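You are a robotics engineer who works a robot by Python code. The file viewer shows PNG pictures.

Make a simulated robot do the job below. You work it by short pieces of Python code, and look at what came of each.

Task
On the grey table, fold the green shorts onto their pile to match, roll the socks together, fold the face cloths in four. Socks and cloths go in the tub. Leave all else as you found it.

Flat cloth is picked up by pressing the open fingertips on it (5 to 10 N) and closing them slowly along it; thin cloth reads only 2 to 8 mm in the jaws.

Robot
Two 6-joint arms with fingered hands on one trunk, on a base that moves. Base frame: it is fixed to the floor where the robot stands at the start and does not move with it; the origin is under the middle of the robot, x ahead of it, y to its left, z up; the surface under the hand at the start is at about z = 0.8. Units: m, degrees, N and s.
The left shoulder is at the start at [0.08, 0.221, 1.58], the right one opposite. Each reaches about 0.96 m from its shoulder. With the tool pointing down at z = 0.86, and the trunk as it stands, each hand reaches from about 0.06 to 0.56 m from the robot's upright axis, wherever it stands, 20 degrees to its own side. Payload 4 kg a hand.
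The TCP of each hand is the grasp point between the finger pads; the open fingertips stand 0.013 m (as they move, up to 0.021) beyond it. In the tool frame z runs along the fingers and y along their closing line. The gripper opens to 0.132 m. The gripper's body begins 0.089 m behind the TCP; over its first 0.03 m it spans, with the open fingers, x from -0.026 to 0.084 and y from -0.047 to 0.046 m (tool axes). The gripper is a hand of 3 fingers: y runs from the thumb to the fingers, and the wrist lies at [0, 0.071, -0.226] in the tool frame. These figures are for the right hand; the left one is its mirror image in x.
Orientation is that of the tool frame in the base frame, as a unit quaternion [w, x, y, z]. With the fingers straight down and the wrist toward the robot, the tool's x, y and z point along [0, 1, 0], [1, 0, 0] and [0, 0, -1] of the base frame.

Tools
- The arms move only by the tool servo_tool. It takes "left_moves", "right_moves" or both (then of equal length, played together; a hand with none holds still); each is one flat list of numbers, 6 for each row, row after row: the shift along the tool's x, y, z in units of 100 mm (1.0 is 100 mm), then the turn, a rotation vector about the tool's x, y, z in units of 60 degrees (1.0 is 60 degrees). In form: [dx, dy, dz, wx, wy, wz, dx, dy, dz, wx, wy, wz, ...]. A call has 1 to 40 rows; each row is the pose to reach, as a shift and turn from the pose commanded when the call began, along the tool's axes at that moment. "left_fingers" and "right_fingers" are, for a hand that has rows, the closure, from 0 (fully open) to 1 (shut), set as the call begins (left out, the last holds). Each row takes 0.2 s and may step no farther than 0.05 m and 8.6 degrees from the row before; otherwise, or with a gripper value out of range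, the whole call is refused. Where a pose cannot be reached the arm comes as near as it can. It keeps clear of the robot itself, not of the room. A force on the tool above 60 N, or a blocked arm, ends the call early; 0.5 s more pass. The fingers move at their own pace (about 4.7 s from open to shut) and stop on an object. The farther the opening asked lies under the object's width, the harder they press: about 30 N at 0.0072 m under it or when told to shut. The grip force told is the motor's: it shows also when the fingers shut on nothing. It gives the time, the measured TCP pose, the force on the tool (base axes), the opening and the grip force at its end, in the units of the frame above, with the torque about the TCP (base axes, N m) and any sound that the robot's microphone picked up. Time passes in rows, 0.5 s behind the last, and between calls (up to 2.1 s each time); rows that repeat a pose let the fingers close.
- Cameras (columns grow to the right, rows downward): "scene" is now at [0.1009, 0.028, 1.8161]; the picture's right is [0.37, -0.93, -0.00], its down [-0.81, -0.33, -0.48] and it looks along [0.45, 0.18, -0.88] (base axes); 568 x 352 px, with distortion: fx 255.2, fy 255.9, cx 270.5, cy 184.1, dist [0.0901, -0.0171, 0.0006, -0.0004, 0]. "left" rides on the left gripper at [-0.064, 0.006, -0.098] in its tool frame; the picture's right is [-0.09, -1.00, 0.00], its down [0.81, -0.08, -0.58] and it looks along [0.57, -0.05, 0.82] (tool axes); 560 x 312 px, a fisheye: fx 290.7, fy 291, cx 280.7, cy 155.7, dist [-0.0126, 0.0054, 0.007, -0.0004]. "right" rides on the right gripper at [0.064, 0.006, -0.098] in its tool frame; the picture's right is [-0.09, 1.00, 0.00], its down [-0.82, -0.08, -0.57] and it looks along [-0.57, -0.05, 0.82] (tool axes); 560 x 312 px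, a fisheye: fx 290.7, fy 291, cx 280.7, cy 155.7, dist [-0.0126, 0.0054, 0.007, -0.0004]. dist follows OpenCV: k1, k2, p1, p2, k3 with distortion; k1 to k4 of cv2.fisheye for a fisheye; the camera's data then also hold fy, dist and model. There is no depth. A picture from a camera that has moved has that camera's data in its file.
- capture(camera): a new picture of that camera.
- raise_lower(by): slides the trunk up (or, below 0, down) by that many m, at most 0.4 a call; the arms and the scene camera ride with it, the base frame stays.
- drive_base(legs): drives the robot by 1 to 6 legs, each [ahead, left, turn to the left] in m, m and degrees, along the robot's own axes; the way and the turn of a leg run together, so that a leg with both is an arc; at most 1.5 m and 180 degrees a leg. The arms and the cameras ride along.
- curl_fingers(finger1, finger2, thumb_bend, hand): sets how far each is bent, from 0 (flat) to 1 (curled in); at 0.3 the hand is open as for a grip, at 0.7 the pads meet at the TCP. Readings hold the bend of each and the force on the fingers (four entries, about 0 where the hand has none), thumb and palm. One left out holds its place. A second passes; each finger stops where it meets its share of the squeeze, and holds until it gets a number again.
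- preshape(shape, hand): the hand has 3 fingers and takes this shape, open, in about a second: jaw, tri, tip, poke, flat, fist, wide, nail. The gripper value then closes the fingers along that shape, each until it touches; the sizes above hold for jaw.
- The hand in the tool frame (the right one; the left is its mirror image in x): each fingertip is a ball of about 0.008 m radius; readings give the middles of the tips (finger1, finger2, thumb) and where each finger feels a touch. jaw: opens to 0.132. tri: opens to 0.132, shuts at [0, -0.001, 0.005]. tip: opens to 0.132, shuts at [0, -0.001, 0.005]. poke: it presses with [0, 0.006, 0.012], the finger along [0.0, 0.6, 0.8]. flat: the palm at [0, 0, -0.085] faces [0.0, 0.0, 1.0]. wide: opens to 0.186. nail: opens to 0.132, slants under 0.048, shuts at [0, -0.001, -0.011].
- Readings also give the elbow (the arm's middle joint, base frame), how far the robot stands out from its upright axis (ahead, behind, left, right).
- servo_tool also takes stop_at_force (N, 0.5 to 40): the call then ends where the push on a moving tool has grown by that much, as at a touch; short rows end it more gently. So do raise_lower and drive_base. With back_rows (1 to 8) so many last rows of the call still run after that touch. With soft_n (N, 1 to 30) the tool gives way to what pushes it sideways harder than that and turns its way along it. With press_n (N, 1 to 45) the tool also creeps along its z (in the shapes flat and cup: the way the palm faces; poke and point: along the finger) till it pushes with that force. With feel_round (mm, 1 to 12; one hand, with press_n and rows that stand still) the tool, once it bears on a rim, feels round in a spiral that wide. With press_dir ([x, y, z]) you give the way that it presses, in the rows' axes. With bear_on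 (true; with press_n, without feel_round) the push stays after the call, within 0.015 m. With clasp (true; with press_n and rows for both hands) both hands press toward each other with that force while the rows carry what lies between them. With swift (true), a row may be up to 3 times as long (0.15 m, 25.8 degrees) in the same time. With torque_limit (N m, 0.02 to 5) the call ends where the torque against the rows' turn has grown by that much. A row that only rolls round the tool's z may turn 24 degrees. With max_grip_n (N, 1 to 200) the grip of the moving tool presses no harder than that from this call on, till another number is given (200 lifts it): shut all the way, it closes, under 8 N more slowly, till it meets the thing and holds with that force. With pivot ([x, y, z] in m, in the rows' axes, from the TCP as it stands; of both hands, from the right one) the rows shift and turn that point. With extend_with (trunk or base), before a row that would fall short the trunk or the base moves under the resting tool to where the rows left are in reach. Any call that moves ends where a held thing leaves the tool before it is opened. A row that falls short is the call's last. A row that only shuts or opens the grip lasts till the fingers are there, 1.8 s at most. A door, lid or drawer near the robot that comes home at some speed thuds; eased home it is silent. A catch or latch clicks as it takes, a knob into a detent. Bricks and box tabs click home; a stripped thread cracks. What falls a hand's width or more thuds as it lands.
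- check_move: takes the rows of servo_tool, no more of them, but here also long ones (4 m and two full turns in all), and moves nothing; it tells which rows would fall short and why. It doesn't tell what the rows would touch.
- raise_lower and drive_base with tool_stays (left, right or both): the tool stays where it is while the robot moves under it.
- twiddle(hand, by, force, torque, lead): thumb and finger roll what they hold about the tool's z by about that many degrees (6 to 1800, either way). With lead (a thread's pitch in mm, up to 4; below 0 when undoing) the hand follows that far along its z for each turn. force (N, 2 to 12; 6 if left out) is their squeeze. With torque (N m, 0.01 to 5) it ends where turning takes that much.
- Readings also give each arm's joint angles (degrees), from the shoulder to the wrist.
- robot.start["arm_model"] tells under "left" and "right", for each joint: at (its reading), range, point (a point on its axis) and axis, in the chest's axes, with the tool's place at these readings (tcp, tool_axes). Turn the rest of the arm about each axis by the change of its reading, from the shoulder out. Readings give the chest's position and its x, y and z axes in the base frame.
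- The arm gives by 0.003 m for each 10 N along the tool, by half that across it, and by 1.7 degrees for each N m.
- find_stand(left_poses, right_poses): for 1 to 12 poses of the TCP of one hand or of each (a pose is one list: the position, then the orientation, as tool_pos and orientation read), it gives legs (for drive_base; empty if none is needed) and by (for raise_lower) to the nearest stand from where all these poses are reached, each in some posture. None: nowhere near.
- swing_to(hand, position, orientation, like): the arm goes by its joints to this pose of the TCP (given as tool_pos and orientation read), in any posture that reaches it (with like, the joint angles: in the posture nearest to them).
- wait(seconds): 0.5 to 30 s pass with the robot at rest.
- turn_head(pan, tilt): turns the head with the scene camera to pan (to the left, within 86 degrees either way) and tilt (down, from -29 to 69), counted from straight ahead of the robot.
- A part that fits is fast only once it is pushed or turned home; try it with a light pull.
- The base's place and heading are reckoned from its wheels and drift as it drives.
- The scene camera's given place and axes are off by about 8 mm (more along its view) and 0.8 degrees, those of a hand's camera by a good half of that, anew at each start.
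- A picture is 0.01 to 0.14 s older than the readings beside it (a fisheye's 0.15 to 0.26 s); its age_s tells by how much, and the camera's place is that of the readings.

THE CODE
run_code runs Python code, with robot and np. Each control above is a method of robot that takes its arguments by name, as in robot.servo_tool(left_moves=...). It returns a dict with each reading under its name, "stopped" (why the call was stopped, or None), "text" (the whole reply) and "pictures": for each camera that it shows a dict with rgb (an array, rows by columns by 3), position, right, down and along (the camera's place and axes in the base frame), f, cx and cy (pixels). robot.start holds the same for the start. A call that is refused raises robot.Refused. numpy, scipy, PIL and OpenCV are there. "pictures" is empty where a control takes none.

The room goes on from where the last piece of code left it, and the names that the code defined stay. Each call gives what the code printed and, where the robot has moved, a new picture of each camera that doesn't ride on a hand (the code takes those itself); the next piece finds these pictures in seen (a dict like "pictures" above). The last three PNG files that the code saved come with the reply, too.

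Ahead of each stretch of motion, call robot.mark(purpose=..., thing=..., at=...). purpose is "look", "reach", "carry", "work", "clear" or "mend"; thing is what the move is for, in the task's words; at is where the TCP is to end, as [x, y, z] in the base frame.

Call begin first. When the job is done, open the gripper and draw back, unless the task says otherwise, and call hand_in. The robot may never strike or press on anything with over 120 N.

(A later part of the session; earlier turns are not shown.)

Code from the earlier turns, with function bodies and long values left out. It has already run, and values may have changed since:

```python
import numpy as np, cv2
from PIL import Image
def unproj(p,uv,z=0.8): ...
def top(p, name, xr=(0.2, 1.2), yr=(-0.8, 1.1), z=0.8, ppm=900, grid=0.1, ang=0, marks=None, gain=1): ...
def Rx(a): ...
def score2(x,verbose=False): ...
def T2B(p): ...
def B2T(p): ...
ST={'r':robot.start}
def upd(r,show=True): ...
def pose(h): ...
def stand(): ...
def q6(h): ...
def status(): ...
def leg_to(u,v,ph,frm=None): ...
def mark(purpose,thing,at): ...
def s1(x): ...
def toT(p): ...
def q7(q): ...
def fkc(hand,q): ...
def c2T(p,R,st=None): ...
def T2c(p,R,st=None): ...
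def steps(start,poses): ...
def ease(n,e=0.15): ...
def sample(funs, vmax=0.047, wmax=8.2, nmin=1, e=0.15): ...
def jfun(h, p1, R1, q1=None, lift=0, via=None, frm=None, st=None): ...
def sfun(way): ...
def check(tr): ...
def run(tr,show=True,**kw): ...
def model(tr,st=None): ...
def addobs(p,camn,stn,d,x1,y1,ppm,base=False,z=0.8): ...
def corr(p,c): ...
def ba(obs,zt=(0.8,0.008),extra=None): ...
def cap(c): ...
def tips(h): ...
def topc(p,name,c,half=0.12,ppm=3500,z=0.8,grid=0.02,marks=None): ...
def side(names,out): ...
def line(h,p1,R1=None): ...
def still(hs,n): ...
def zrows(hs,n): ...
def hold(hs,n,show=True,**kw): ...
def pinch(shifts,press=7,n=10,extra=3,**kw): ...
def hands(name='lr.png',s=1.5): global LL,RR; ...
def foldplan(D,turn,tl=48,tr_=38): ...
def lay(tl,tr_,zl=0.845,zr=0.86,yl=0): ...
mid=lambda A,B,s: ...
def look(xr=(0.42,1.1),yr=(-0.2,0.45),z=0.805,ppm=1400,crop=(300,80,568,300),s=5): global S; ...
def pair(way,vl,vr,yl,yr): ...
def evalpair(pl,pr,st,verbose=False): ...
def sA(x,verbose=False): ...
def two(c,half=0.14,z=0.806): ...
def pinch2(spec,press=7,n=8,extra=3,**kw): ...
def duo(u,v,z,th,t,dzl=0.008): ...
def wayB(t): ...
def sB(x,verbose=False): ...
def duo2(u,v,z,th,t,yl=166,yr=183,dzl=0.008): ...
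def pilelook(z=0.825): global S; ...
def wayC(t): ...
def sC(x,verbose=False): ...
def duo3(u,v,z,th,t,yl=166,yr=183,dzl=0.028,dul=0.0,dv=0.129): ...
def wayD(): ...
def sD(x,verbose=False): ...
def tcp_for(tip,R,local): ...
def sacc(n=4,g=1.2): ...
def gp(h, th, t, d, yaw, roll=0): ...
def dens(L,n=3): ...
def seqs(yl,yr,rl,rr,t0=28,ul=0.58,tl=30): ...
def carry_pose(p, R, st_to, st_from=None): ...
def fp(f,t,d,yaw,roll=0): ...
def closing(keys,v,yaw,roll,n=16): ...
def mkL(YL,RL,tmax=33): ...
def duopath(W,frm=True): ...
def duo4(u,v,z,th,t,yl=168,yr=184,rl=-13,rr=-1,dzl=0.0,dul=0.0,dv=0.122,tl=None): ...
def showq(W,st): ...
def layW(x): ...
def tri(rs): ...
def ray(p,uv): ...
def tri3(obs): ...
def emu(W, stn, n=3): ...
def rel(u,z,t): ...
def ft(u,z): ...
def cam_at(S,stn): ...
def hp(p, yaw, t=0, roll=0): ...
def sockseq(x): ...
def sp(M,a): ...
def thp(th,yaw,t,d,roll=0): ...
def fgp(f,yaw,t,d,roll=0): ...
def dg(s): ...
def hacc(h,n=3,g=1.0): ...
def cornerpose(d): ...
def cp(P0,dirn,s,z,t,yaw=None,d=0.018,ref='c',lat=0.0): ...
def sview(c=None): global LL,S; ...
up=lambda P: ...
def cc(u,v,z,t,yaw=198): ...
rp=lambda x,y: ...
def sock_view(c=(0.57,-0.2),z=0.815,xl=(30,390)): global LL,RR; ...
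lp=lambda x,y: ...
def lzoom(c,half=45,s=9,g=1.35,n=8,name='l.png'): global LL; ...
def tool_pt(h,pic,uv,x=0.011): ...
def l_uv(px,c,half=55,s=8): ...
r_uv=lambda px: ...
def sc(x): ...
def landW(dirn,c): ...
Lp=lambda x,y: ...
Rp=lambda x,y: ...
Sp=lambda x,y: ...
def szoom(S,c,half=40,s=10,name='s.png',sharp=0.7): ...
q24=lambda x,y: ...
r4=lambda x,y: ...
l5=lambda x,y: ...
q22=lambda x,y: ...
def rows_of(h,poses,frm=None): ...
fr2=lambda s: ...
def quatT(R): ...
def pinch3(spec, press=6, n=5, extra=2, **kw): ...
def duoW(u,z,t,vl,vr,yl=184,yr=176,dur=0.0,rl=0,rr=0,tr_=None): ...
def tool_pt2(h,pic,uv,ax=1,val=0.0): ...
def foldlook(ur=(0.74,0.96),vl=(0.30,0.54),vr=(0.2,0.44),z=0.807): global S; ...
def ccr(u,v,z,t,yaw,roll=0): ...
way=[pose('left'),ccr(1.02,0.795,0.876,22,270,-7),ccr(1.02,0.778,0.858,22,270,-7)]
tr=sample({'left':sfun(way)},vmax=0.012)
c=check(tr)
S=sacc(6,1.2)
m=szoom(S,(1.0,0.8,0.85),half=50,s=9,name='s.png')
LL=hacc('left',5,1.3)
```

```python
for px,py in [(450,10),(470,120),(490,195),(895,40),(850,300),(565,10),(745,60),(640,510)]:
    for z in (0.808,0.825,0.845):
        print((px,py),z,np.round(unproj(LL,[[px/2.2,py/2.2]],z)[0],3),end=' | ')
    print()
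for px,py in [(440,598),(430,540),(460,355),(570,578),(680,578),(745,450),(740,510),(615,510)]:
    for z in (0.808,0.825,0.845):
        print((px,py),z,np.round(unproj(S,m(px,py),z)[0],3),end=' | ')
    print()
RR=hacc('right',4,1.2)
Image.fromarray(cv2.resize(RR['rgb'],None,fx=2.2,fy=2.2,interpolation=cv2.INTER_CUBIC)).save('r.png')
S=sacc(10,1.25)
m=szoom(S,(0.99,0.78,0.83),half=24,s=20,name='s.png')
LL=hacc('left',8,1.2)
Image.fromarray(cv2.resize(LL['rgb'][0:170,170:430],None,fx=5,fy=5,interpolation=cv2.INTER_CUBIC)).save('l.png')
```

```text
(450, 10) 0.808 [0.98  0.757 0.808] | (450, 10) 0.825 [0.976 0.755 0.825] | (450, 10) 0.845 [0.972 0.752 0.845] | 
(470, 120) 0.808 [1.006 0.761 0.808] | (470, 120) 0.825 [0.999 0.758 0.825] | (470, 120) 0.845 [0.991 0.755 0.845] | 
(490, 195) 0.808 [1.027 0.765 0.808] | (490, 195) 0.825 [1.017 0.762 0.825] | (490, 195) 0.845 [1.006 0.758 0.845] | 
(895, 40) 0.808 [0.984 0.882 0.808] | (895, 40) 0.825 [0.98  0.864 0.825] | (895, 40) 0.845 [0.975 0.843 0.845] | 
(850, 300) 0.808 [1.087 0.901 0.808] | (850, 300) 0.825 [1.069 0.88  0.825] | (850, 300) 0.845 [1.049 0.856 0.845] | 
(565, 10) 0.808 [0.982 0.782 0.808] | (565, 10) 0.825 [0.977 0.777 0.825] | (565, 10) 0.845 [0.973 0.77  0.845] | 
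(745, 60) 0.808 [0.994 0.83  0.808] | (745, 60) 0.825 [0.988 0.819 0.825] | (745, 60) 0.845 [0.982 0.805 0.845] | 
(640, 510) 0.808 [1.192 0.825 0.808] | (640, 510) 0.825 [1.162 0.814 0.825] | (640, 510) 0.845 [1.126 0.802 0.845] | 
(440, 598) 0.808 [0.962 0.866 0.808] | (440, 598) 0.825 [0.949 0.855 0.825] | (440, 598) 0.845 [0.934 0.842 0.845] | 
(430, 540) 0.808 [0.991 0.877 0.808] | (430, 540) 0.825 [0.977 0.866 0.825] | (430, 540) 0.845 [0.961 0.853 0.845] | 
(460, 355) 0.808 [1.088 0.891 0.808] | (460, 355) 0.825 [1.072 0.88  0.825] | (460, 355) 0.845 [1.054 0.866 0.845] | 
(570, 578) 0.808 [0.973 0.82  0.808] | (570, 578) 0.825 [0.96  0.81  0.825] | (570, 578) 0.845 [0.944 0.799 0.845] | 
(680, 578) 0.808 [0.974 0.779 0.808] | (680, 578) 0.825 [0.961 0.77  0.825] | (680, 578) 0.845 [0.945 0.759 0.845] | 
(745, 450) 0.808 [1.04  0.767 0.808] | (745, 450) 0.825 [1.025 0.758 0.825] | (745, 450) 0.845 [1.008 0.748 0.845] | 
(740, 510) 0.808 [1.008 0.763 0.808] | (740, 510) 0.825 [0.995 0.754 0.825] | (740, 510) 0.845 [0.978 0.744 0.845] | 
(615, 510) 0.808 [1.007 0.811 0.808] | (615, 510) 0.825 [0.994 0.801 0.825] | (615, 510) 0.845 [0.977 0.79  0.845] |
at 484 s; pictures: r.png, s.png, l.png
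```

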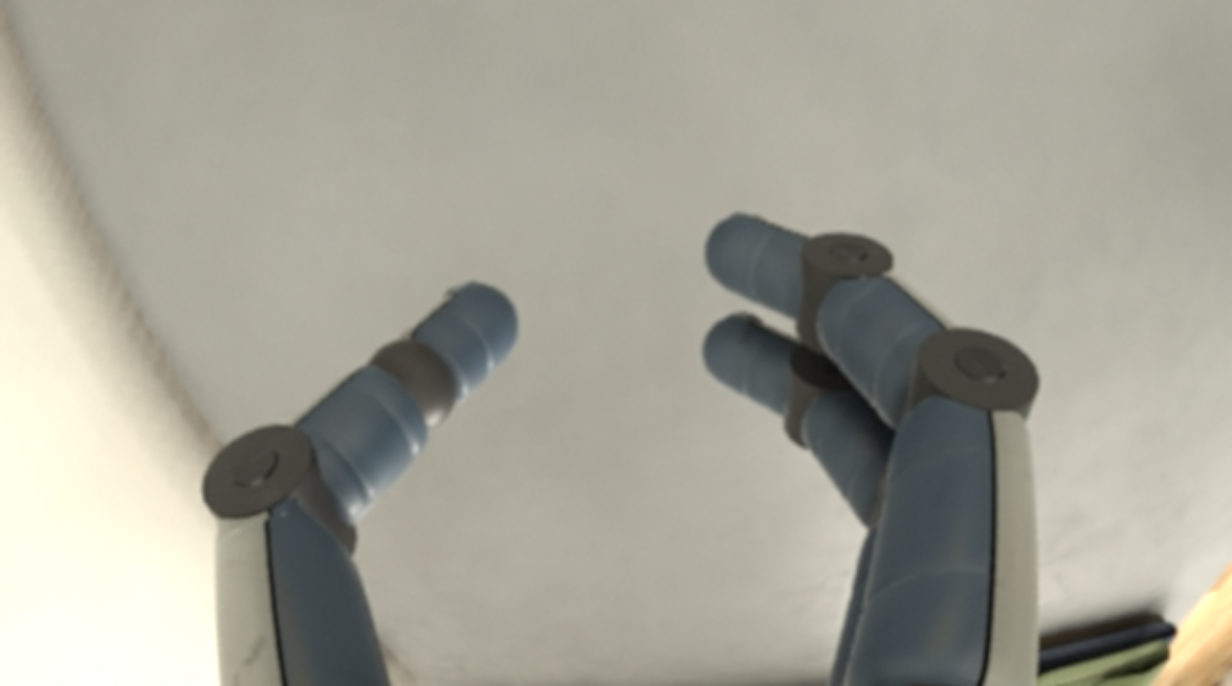

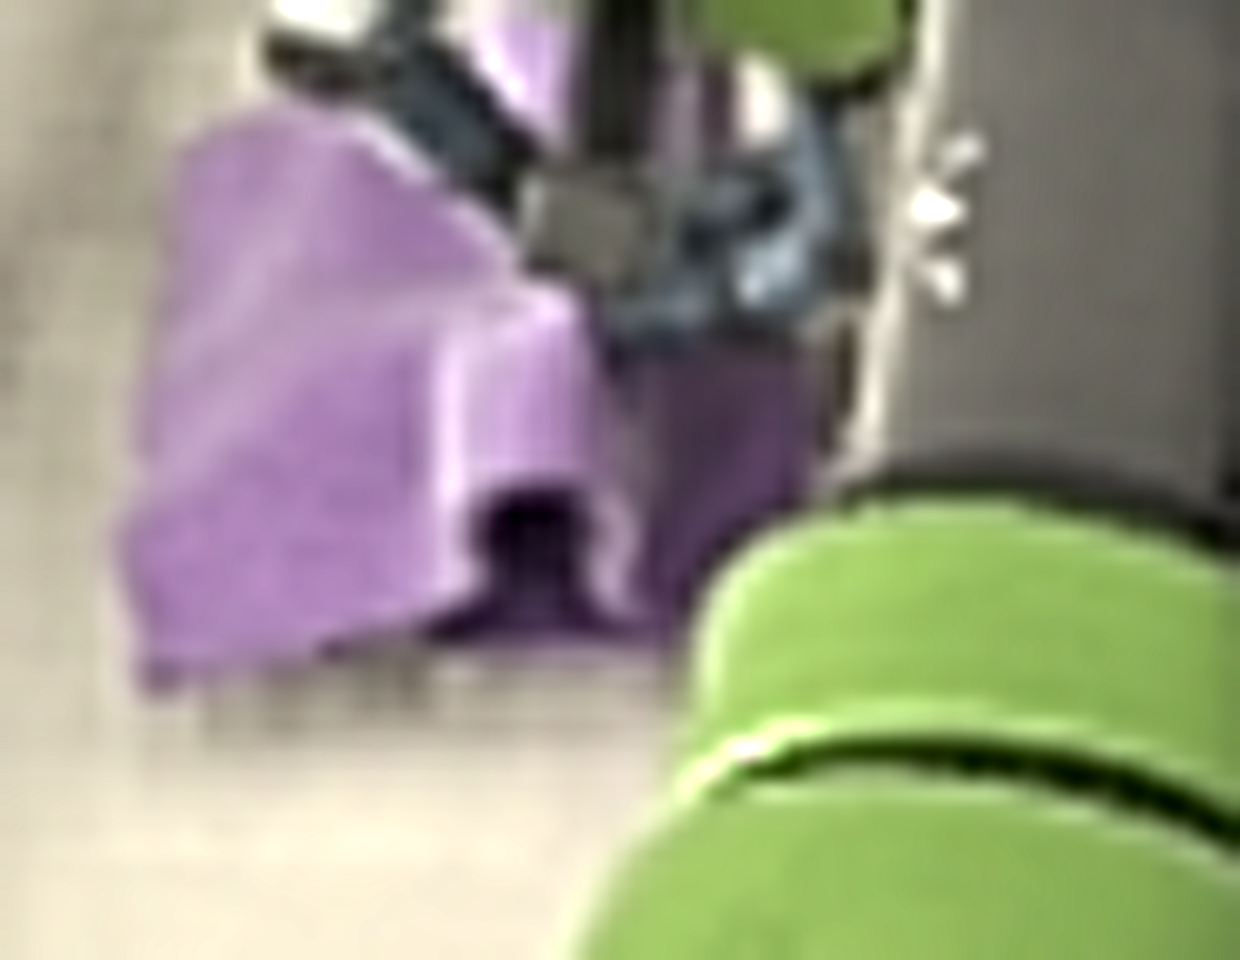

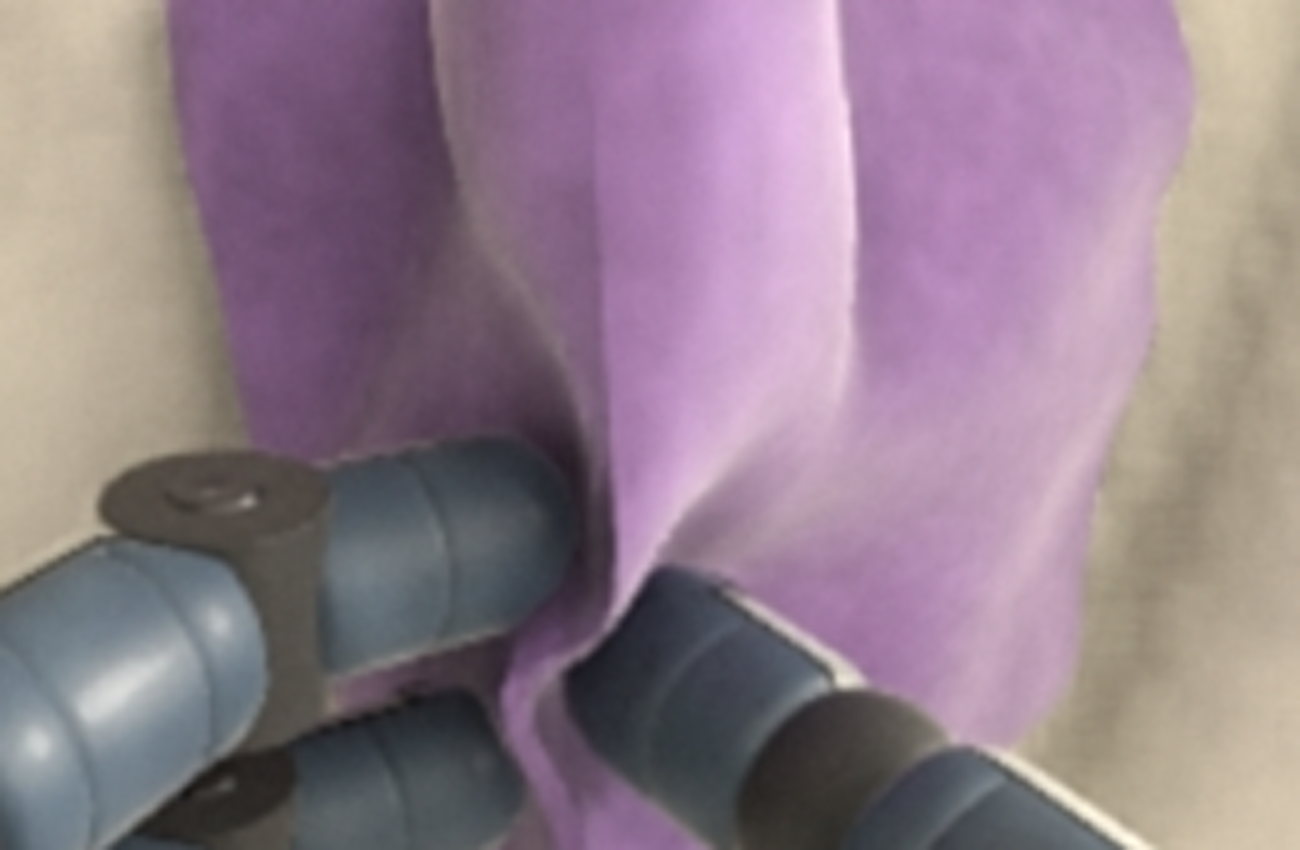

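```python
p,R=pose('left')
def toolpt(px,py,x):
    d=ray(LL,[[px/2.2,py/2.2]])[0];o=np.array(LL['position'])
    ol=R.T@(o-p);dl=R.T@d;s=(x-ol[0])/dl[0];return np.round(ol+s*dl,4)
for nm,q,x in [('pip',(297,315),-0.023),('pip outer',(230,330),-0.023),('dip',(467,217),-0.021),('tip',(590,232),-0.012),('prox',(125,660),-0.022),('th ip',(935,428),-0.012),('th outer',(1000,450),-0.012)]:
    print(nm,toolpt(*q,x))
for t in (22,10,0,-8,-14):
    w=[pose('left'),ccr(1.028,0.75,0.843,(22+t)/2,270,-7),ccr(1.032,0.722,0.834,t,270,-7)]
    tr=sample({'left':sfun(w)},vmax=0.012)
    print(t);print(model(tr))
```

```text
pip [-0.023   0.0347 -0.0456]
pip outer [-0.023   0.0413 -0.0492]
dip [-0.021   0.0223 -0.0156]
tip [-0.012  0.005  0.001]
prox [-0.022   0.0333 -0.0849]
th ip [-0.012  -0.0393 -0.0439]
th outer [-0.012  -0.048  -0.0478]
22
left 6 margin 14.6 (array([ -4.,  44.,  37., -63., -85., -87.]), array([  0.,  48.,  47., -62., -84., -79.])) zmin 0.838
None
10
left 6 margin 22.1 (array([ -0.,  44.,  44., -60., -84., -88.]), array([  1.,  47.,  48., -50., -84., -87.])) zmin 0.838
None
0
left 6 margin 24.5 (array([  1.,  44.,  46., -59., -84., -91.]), array([  3.,  47.,  49., -40., -84., -89.])) zmin 0.838
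None
-8
left 6 margin 24.3 (array([  2.,  44.,  46., -58., -84., -94.]), array([  6.,  48.,  49., -31., -84., -89.])) zmin 0.838
None
-14
left 6 margin 23.0 (array([  2.,  44.,  45., -57., -84., -95.]), array([  8.,  48.,  49., -25., -84., -90.])) zmin 0.838
None
at 484 s; pictures: none, as the robot has not moved
```

```python
w=[pose('left'),ccr(1.026,0.752,0.845,13,270,-7),ccr(1.030,0.724,0.835,3,270,-7)]
tr=sample({'left':sfun(w)},vmax=0.012)
c=check(tr);ok='every row' in c['text'];print(ok)
if ok:
    mark('carry','purple face cloth',w[-1][0])
    r=run(tr,stop_at_force=6)
    S=sacc(8,1.2)
    m=szoom(S,(1.0,0.77,0.84),half=40,s=11,name='s.png')
    LL=hacc('left',5,1.2)
    Image.fromarray(cv2.resize(LL['rgb'],None,fx=2.2,fy=2.2,interpolation=cv2.INTER_CUBIC)).save('l.png')
```

```text
check: every row is in reach
left fingertips at the last pose, as now bent (base frame): [[0.854, 0.908, 0.834], [0.878, 0.91, 0.838], [0.862, 0.927, 0.838]]
True
t 486.6 stopped None stand [0.2919 0.3822 1.1    1.31  ]
left p [1.0294, 0.7238, 0.8402] z [ 0.12  0.06 -0.99] yaw -90.0 F [0.9, -1.5, 1.3] w 0.0074 g 13.8 ff [0.1, 0.0, 0.0, 0.1, 0.0, 0.0] q [  2  44  51 -43 -86 -91]
right p [0.9294, 0.2, 0.91] z [ 0.07 -0.01 -1.  ] yaw 171.9 F [0.2, -0.1, 0.3] w 0.0367 g 0.3 ff [0.0, 0.0, 0.1, 0.0, 0.1, 0.0] q [  -5   20  104   -9  -81 -168]
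5 rows; ["left joints allow a turn about the tool's z of: [70.0, -30.0]"]
at 487 s; pictures: scene, s.png, l.png
```

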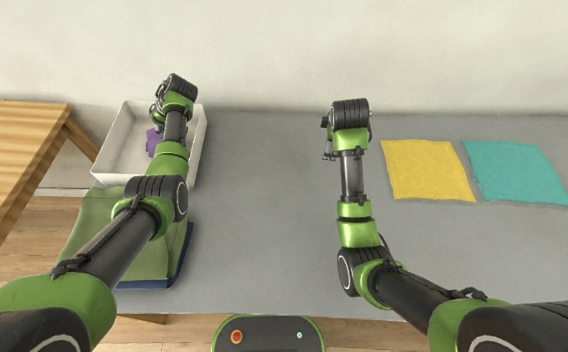

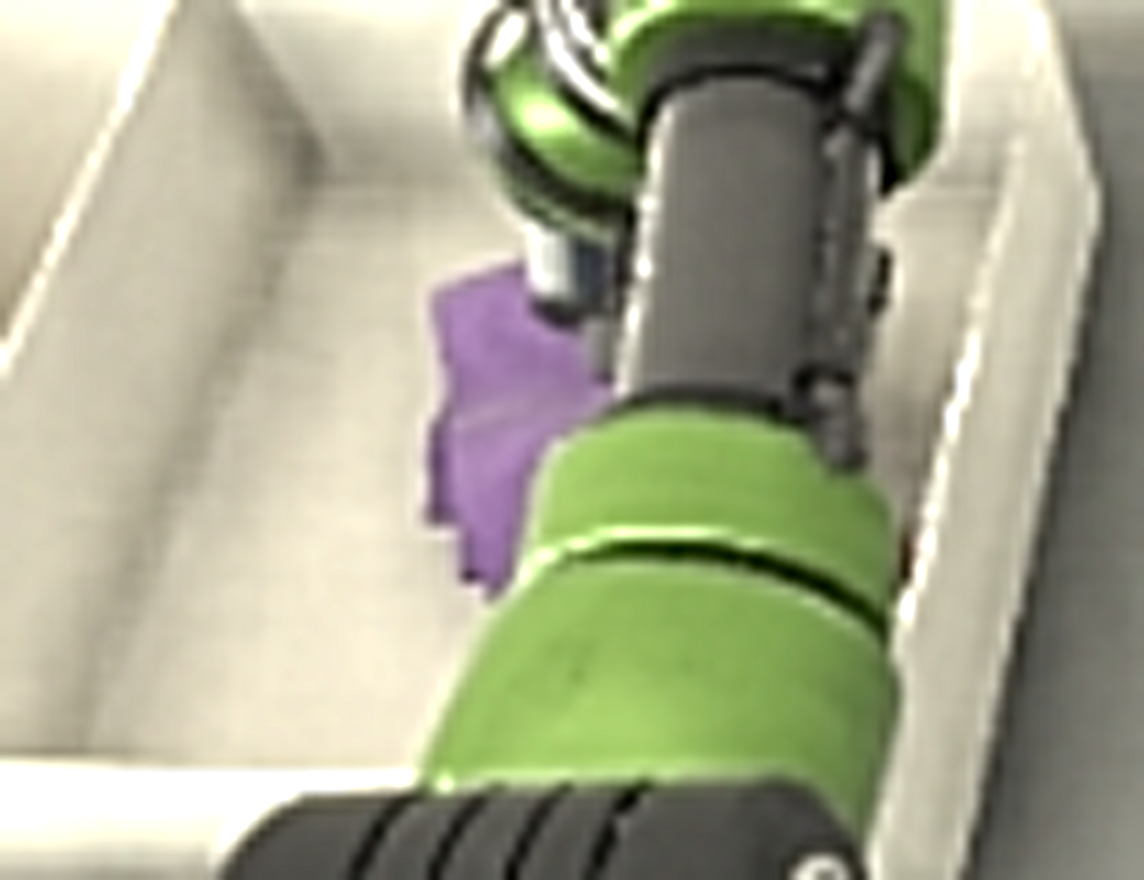

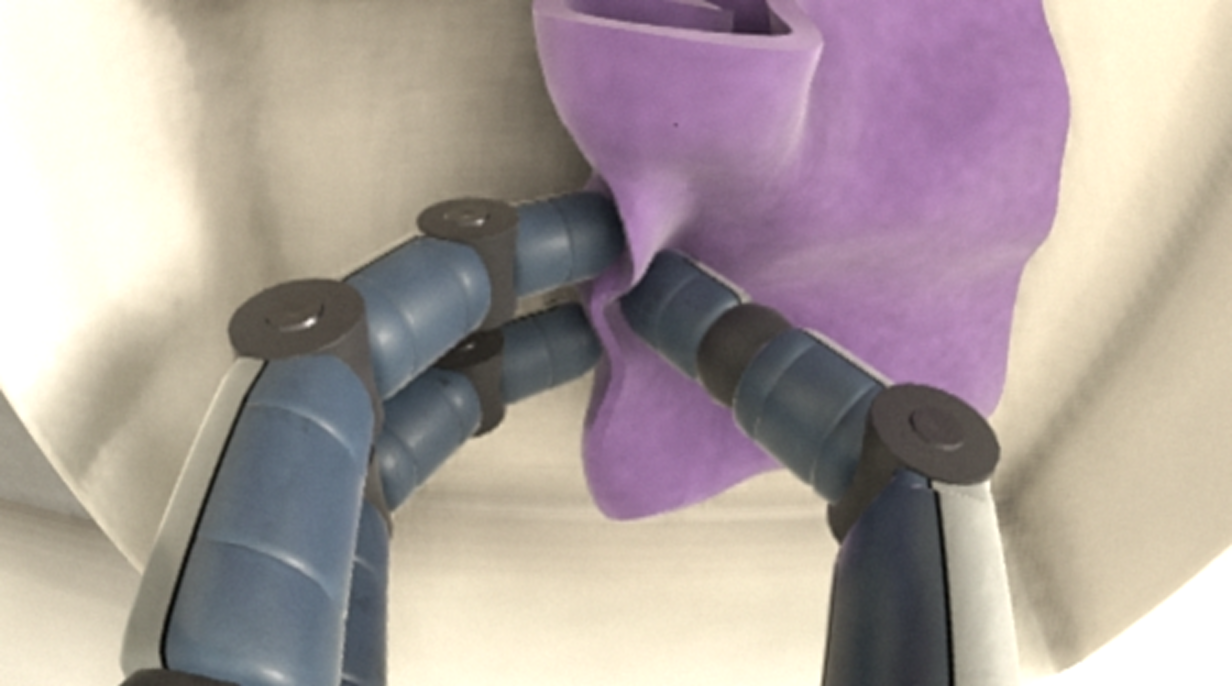

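```python
p0,R0=pose('left')
rel=[(p0+np.array([0,0.000,0.000]),R0),(p0+np.array([0,0.0005,0.001]),R0),(p0+np.array([0,0.001,0.003]),R0),(p0+np.array([0,0.001,0.008]),R0),(p0+np.array([0,0.002,0.018]),R0),(p0+np.array([0,0.003,0.035]),R0)]
w=[rel[-1],hp((1.025,0.722,0.925),264,3,-6),hp((1.01,0.64,0.965),230,0,-4),hp((1.0,0.50,0.945),190,-2,-2)]
t2=sample({'left':sfun(w)},vmax=0.04)
tr={'left':rel+t2['left']}
model(tr);c=check(tr);ok='every row' in c['text'];print(ok)
if ok:
    mark('clear','purple face cloth',w[-1][0])
    r=run(tr,left_fingers=0.78)
    S=sacc(8,1.2)
    m=szoom(S,(1.0,0.77,0.84),half=40,s=11,name='s.png')
    top(S,'t.png',xr=(0.84,1.18),yr=(0.62,0.94),z=0.812,ppm=2800,grid=0.02)
```

```text
left 18 margin 11.1 (array([ -12.,   39.,   47.,  -43.,  -92., -161.]), array([  3.,  46.,  82., -11., -82., -90.])) zmin 0.84
check: every row is in reach
left fingertips at the last pose, as now bent (base frame): [[0.87, 0.699, 0.941], [0.877, 0.676, 0.943], [0.89, 0.694, 0.942]]
True
t 492.2 stopped None stand [0.2919 0.3822 1.1    1.31  ]
left p [0.9995, 0.5012, 0.9459] z [-0.03 -0.04 -1.  ] yaw -169.9 F [1.0, -1.2, 0.1] w 0.0304 g 0.1 ff [0.1, 0.0, 0.1, 0.0, 0.1, 0.0] q [ -12   38   82  -11  -83 -160]
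right p [0.9295, 0.1996, 0.9099] z [ 0.07 -0.01 -1.  ] yaw 171.9 F [0.6, -0.3, 0.0] w 0.0367 g 0.0 ff [0.0, 0.0, 0.0, 0.0, 0.0, 0.0] q [  -5   20  104   -9  -81 -168]
18 rows; ["left joints allow a turn about the tool's z of: [10.0, -80.0]"]
at 492 s; pictures: scene, s.png, t.png
```

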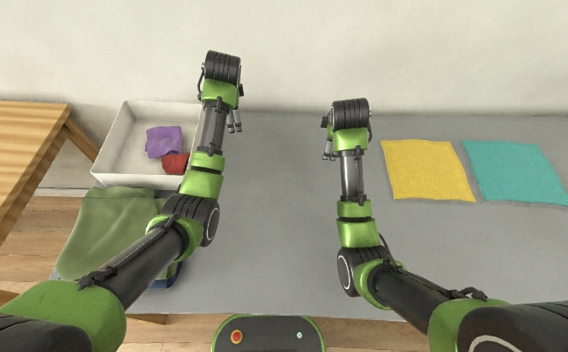

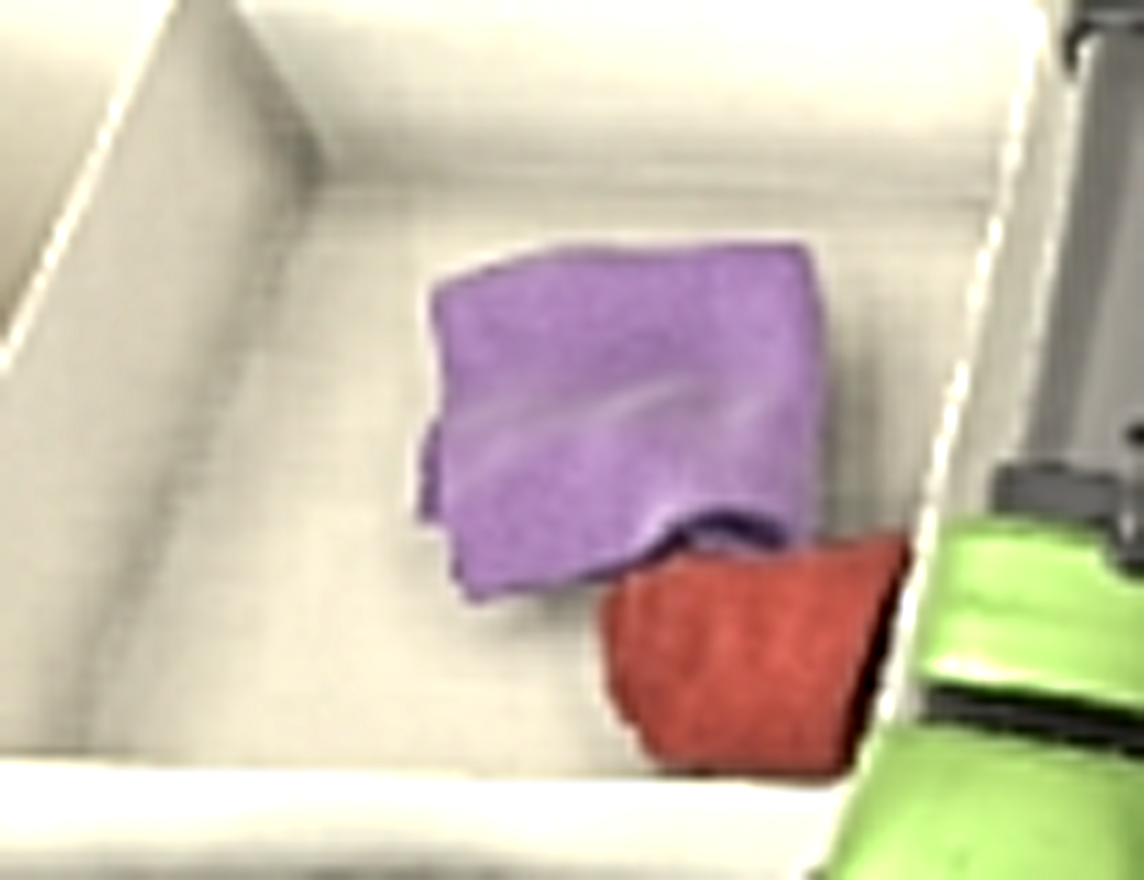

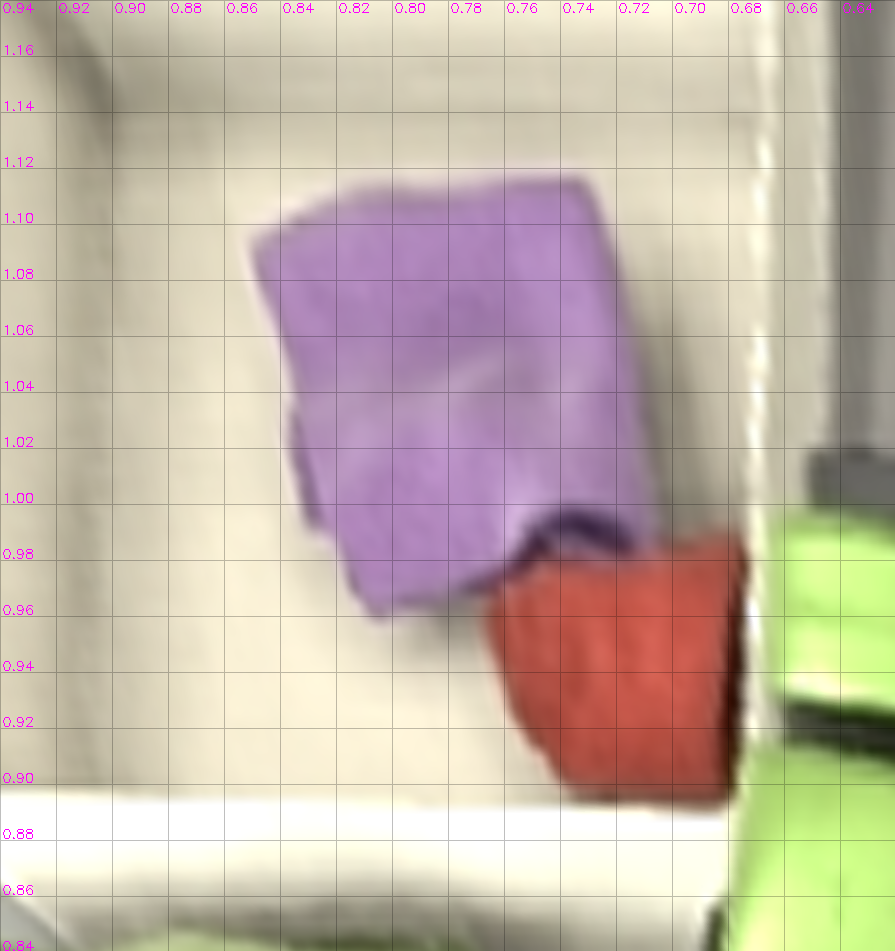

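```python
top(S,'t.png',xr=(0.74,1.14),yr=(-0.62,0.04),z=0.802,ppm=2000,grid=0.02)
```

```text
at 492 s; pictures: t.png
```

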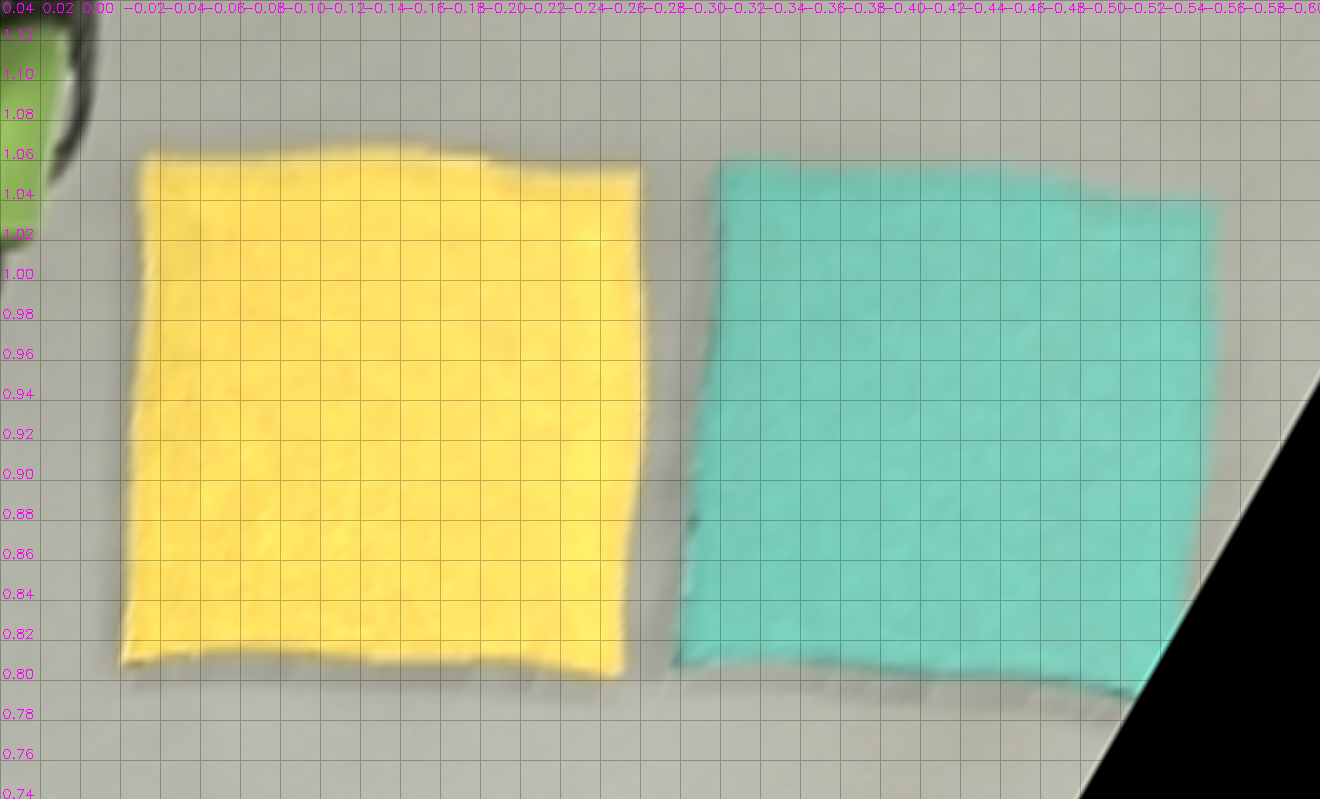

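```python
print([ (k,v) for k,v in ST['r'].items() if 'stand' in k or 'robot' in k])
def foldway(fl,fr,nl,nr,yl,yr,ins=0.022):
    fl,fr,nl,nr=[np.array(x,float) for x in (fl,fr,nl,nr)]
    ef=(fr-fl)/np.linalg.norm(fr-fl);en=(nr-nl)/np.linalg.norm(nr-nl)
    A=[fl+ef*ins,fr-ef*ins];B=[nl+en*ins,nr-en*ins];out=[]
    for a,b,y in zip(A,B,(yl,yr)):
        d=(b-a);L=np.linalg.norm(d);d/=L
        s=a+d*0.0115;e=b-d*0.025;LL_=np.linalg.norm(e-s)
        W=[(0,0.8135,-3.5),(0.03/LL_,0.865,10),(0.33,0.908,25),(0.58,0.915,36),(0.78,0.895,36),(0.92,0.862,35),(1,0.829,33)]
        out.append([hp((*(s+(e-s)*k),z),y,t) for k,z,t in W])
    return out
Y=dict(fl=(1.061,-0.032),fr=(1.054,-0.28),nl=(0.809,-0.022),nr=(0.802,-0.271))
Te=dict(fl=(1.057,-0.32),fr=(1.037,-0.568),nl=(0.807,-0.297),nr=(0.787,-0.545))
for st in [(0.295,-0.295,0,1.31),(0.30,-0.295,-2,1.28),(0.30,-0.295,-2,1.25)]:
    print('stand',st)
    for nm,C,yl,yr in (('Y',Y,191,176),('T',Te,180,167)):
        Wl,Wr=foldway(**C,yl=yl,yr=yr)
        tr=sample({'left':sfun(Wl),'right':sfun(Wr)},vmax=0.03)
        model(tr,st)
```

```text
[('robot x, y, heading', [0.2098, 0.4327, 12.6]), ('stands out', [0.78, 0.29, 0.3, 0.3])]
stand (0.295, -0.295, 0, 1.31)
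left 11 margin 3.6 (array([  -1.,  -15.,   62.,  -21.,  -61., -168.]), array([   1.,   37.,  120.,   -8.,  -33., -158.])) zmin 0.829
right 11 margin 18.7 (array([ -45.,    2.,   41.,  -59.,  -61., -145.]), array([ -24.,   49.,  104.,  -22.,  -55., -119.])) zmin 0.829
armdist 0.045
left 11 margin 18.4 (array([ -42.,   -1.,   40.,  -54.,  -59., -150.]), array([ -24.,   49.,  108.,  -19.,  -51., -124.])) zmin 0.829
right 11 margin 5.1 (array([  -7.,  -17.,   69.,  -34.,  -63., -167.]), array([   1.,   33.,  123.,   -9.,  -36., -145.])) zmin 0.829
armdist 0.052
stand (0.3, -0.295, -2, 1.28)
left 11 margin 2.3 (array([   1.,  -16.,   70.,  -18.,  -66., -170.]), array([   3.,   36.,  126.,   -7.,  -37., -162.])) zmin 0.829
right 11 margin 22.9 (array([ -47.,    3.,   45.,  -57.,  -64., -147.]), array([ -26.,   50.,  107.,  -21.,  -59., -124.])) zmin 0.829
armdist 0.045
left 11 margin 19.6 (array([ -41.,   -2.,   52.,  -52.,  -64., -152.]), array([ -22.,   45.,  113.,  -18.,  -55., -129.])) zmin 0.829
right 11 margin 4.7 (array([ -10.,  -16.,   72.,  -31.,  -67., -167.]), array([  -1.,   35.,  126.,   -8.,  -41., -149.])) zmin 0.829
armdist 0.052
stand (0.3, -0.295, -2, 1.25)
left 11 margin 1.6 (array([   1.,  -15.,   74.,  -16.,  -71., -170.]), array([   3.,   37.,  130.,   -7.,  -42., -164.])) zmin 0.829
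right 11 margin 22.9 (array([ -47.,    5.,   50.,  -55.,  -68., -149.]), array([ -26.,   50.,  110.,  -20.,  -62., -128.])) zmin 0.829
armdist 0.045
left 11 margin 18.0 (array([ -41.,   -1.,   57.,  -49.,  -68., -154.]), array([ -22.,   46.,  117.,  -17.,  -58., -134.])) zmin 0.829
right 11 margin 4.0 (array([ -10.,  -15.,   75.,  -28.,  -72., -168.]), array([  -1.,   36.,  130.,   -8.,  -45., -153.])) zmin 0.829
armdist 0.052
at 492 s; pictures: none, as the robot has not moved
```

```python
leg=leg_to(0.295,-0.293,0.0);print(leg)
mark('reach','yellow face cloth',(1.0,-0.175,0.946))
r=robot.drive_base(legs=[leg]);upd(r)
S=sacc(6,1.1)
top(S,'t.png',xr=(0.74,1.14),yr=(-0.62,0.04),z=0.802,ppm=2000,grid=0.02)
hands(s=1.3)
```

```text
[-0.0033361254413586316, -0.6751954808175566, -1.0999999999999996]
t 496.1 stopped None stand [ 0.295  -0.3034  0.1     1.31  ]
left p [1.005, -0.1971, 0.9457] z [-0.03 -0.04 -1.  ] yaw -170.5 F [1.5, -1.2, 0.2] w 0.0304 g 0.0 ff [0.0, 0.0, 0.1, 0.0, 0.0, 0.0] q [ -12   38   82  -11  -83 -160]
right p [0.9316, -0.498, 0.9102] z [ 0.07 -0.01 -1.  ] yaw 171.2 F [0.2, -0.4, -0.2] w 0.0367 g 0.1 ff [0.1, 0.0, 0.1, 0.1, 0.1, 0.0] q [  -5   20  104   -9  -81 -168]
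at 496 s; pictures: scene, t.png, lr.png
```

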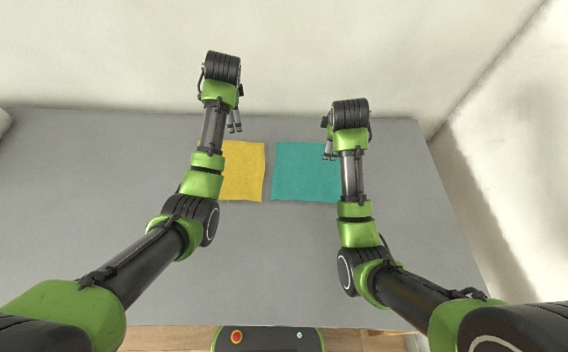

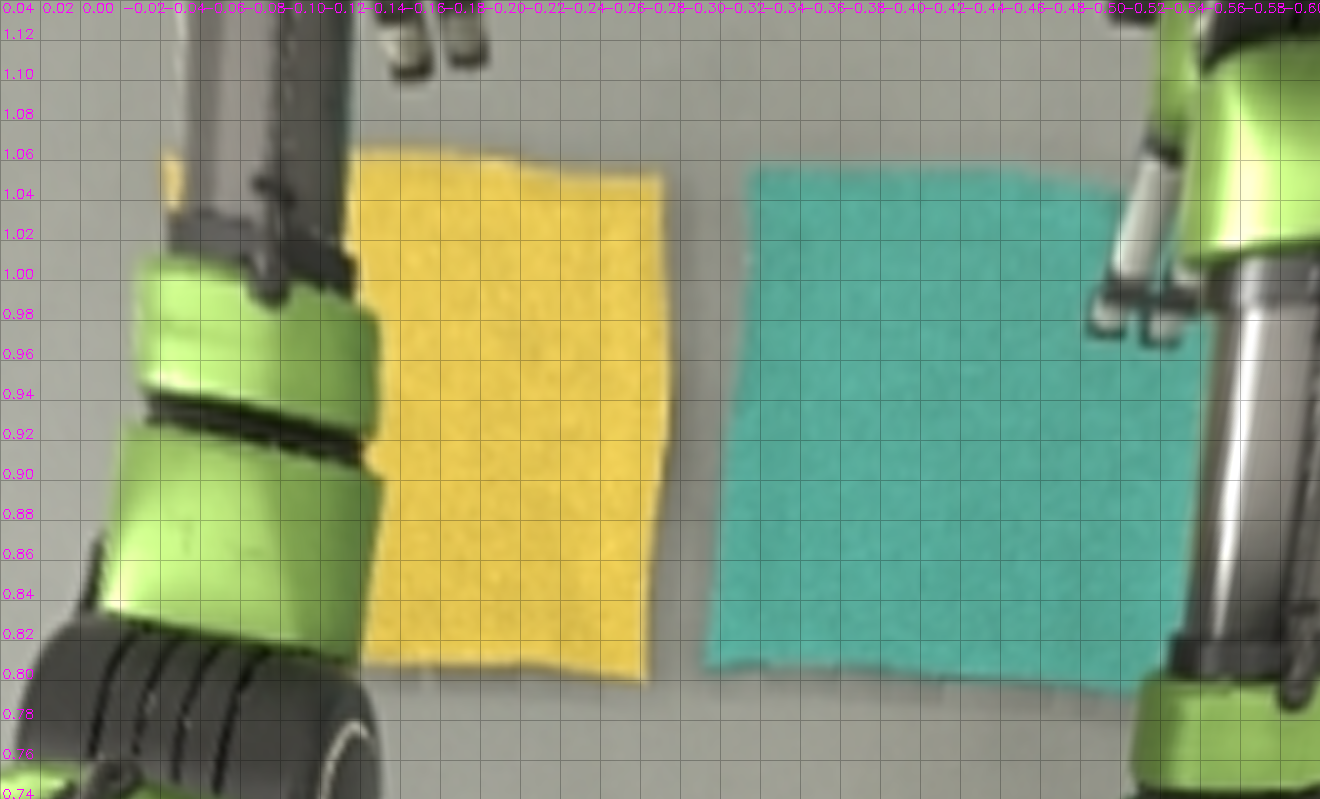

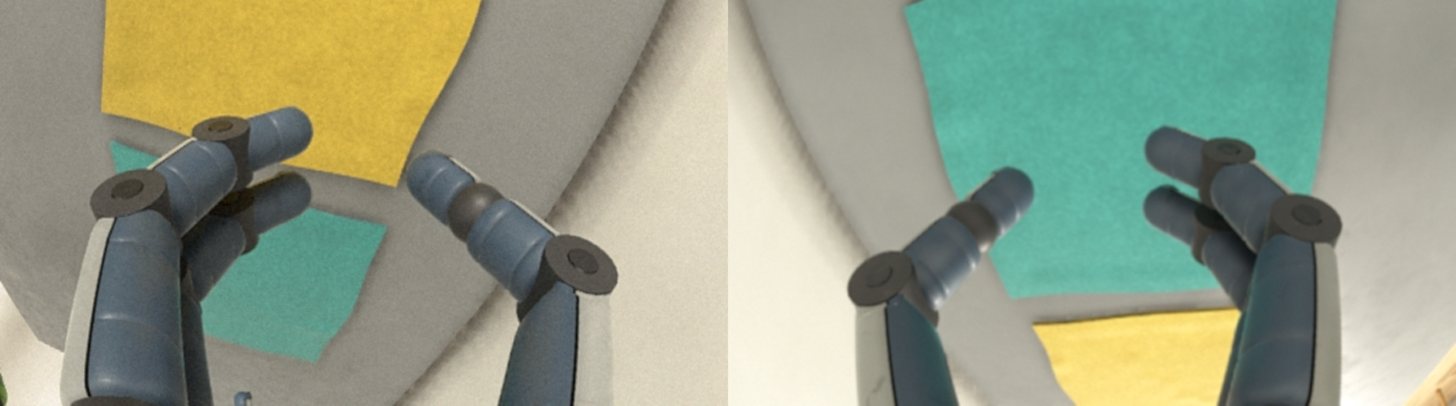

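```python
top(LL,'a.png',xr=(0.76,1.10),yr=(-0.60,0.0),z=0.802,ppm=2000,grid=0.02)
top(RR,'b.png',xr=(0.76,1.10),yr=(-0.60,0.0),z=0.802,ppm=2000,grid=0.02)
for nm,q in (('Y nr',(101,110)),('Y fr',(397,186)),('T fl',(387,226)),('T nl',(110,142)),('T fr',(318,361))): print('L',nm,np.round(unproj(LL,[[q[0]/1.3,q[1]/1.3]],0.802)[0],4))
for nm,q in (('T fr',(905,6)),('T fl',(1011,298)),('Y fr',(1032,323))): print('R',nm,np.round(unproj(RR,[[q[0]/1.3-560,q[1]/1.3]],0.802)[0],4))
```

```text
L Y nr [ 0.7964 -0.2817  0.802 ]
L Y fr [ 1.0504 -0.2913  0.802 ]
L T fl [ 1.0546 -0.3323  0.802 ]
L T nl [ 0.8026 -0.3118  0.802 ]
L T fr [ 1.0372 -0.5828  0.802 ]
R T fr [ 1.033  -0.5785  0.802 ]
R T fl [ 1.0534 -0.3316  0.802 ]
R Y fr [ 1.0471 -0.2937  0.802 ]
at 496 s; pictures: a.png, b.png
```

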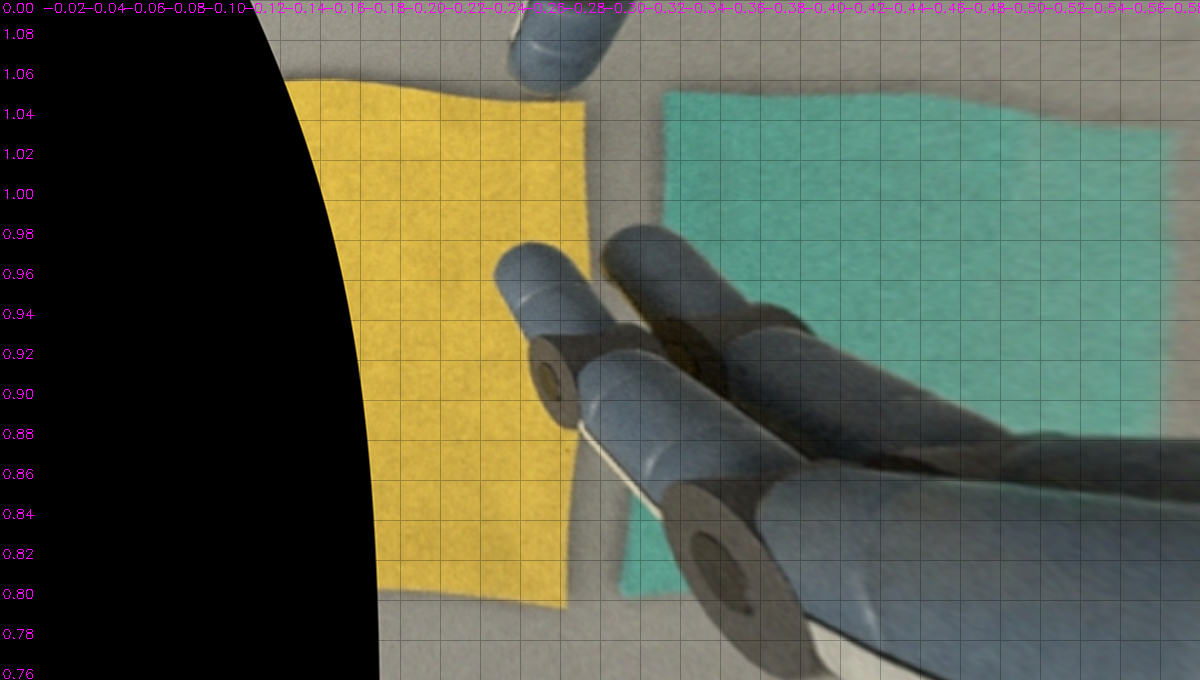

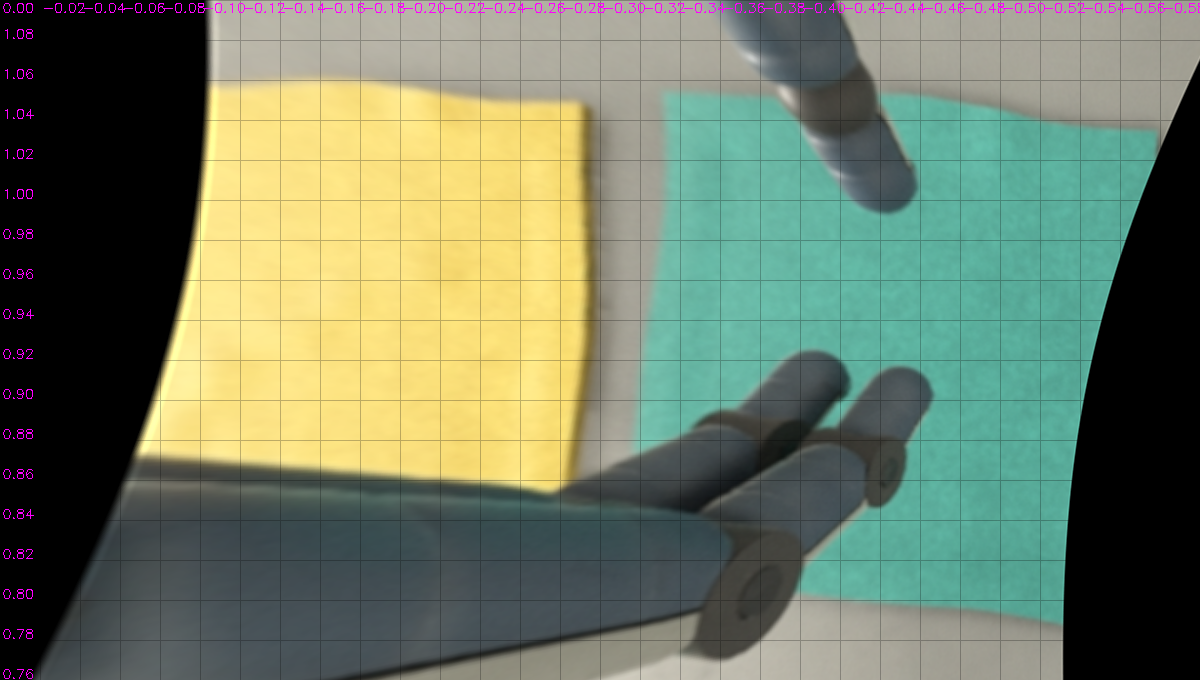

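```python
Y=dict(fl=(1.058,-0.041),fr=(1.049,-0.292),nl=(0.806,-0.032),nr=(0.798,-0.282))
Te=dict(fl=(1.054,-0.332),fr=(1.034,-0.579),nl=(0.803,-0.311),nr=(0.784,-0.558))
Wl,Wr=foldway(**Y,yl=191,yr=176)
up=lambda w,dz,du=0,dv=0:(w[0]+np.array([du,dv,dz]),w[1])
fl_=sfun([pose('left'),hp((1.035,-0.10,0.90),191,-3),up(Wl[0],0.025)])
fr_=sfun([pose('right'),hp((1.01,-0.33,0.895),175,-2),up(Wr[0],0.025)])
tr=sample({'left':fl_,'right':fr_},vmax=0.04);model(tr)
c=check(tr);ok='every row' in c['text'];print(ok)
if ok:
    mark('reach','yellow face cloth',Wl[0][0])
    r=run(tr,left_fingers=0.8,right_fingers=0.8)
    foldlook(ur=(0.96,1.10),vl=(-0.16,0.0),vr=(-0.34,-0.18),z=0.802)
    print(tips('left'),tips('right'))
```

```text
left 8 margin 3.2 (array([ -10.,   39.,   57.,  -11.,  -81., -169.]), array([   1.,   41.,   79.,   -7.,  -63., -161.])) zmin 0.838
right 8 margin 5.5 (array([ -23.,   23.,   35.,  -19.,  -80., -166.]), array([  -7.,   53.,   99.,  -11.,  -56., -147.])) zmin 0.838
armdist 0.082
check: every row is in reach
left fingertips at the last pose, as now bent (base frame): [[1.011, 0.148, 0.835], [1.021, 0.126, 0.835], [1.059, 0.155, 0.833]]
right fingertips at the last pose, as now bent (base frame): [[1.046, -0.073, 0.835], [1.043, -0.049, 0.835], [1.099, -0.054, 0.833]]
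True
t 499.0 stopped None stand [ 0.295  -0.3036  0.1     1.31  ]
left p [1.0458, -0.0637, 0.838] z [-0.06 -0.01 -1.  ] yaw -168.9 F [0.8, -1.4, 0.4] w 0.0273 g 0.0 ff [0.0, 0.1, 0.0, 0.0, 0.1, 0.0] q [   1   40   61   -7  -64 -169]
right p [1.0387, -0.2693, 0.8385] z [-0.06  0.   -1.  ] yaw 175.8 F [0.0, -0.8, 0.9] w 0.0266 g 0.1 ff [0.1, 0.1, 0.0, 0.0, 0.0, 0.0] q [ -23   50   41  -19  -59 -147]
8 rows; ["left joints allow a turn about the tool's z of: [0.0, -70.0]", "right joints allow a turn about the tool's z of: [20.0, -10.0]"]
[[ 1.0225 -0.0562  0.8347]
 [ 1.0267 -0.08    0.834 ]
 [ 1.0668 -0.0599  0.833 ]] [[ 1.0169 -0.28    0.8348]
 [ 1.018  -0.2563  0.8349]
 [ 1.0606 -0.2712  0.8333]]
at 499 s; pictures: scene, lr.png, ab.png
```

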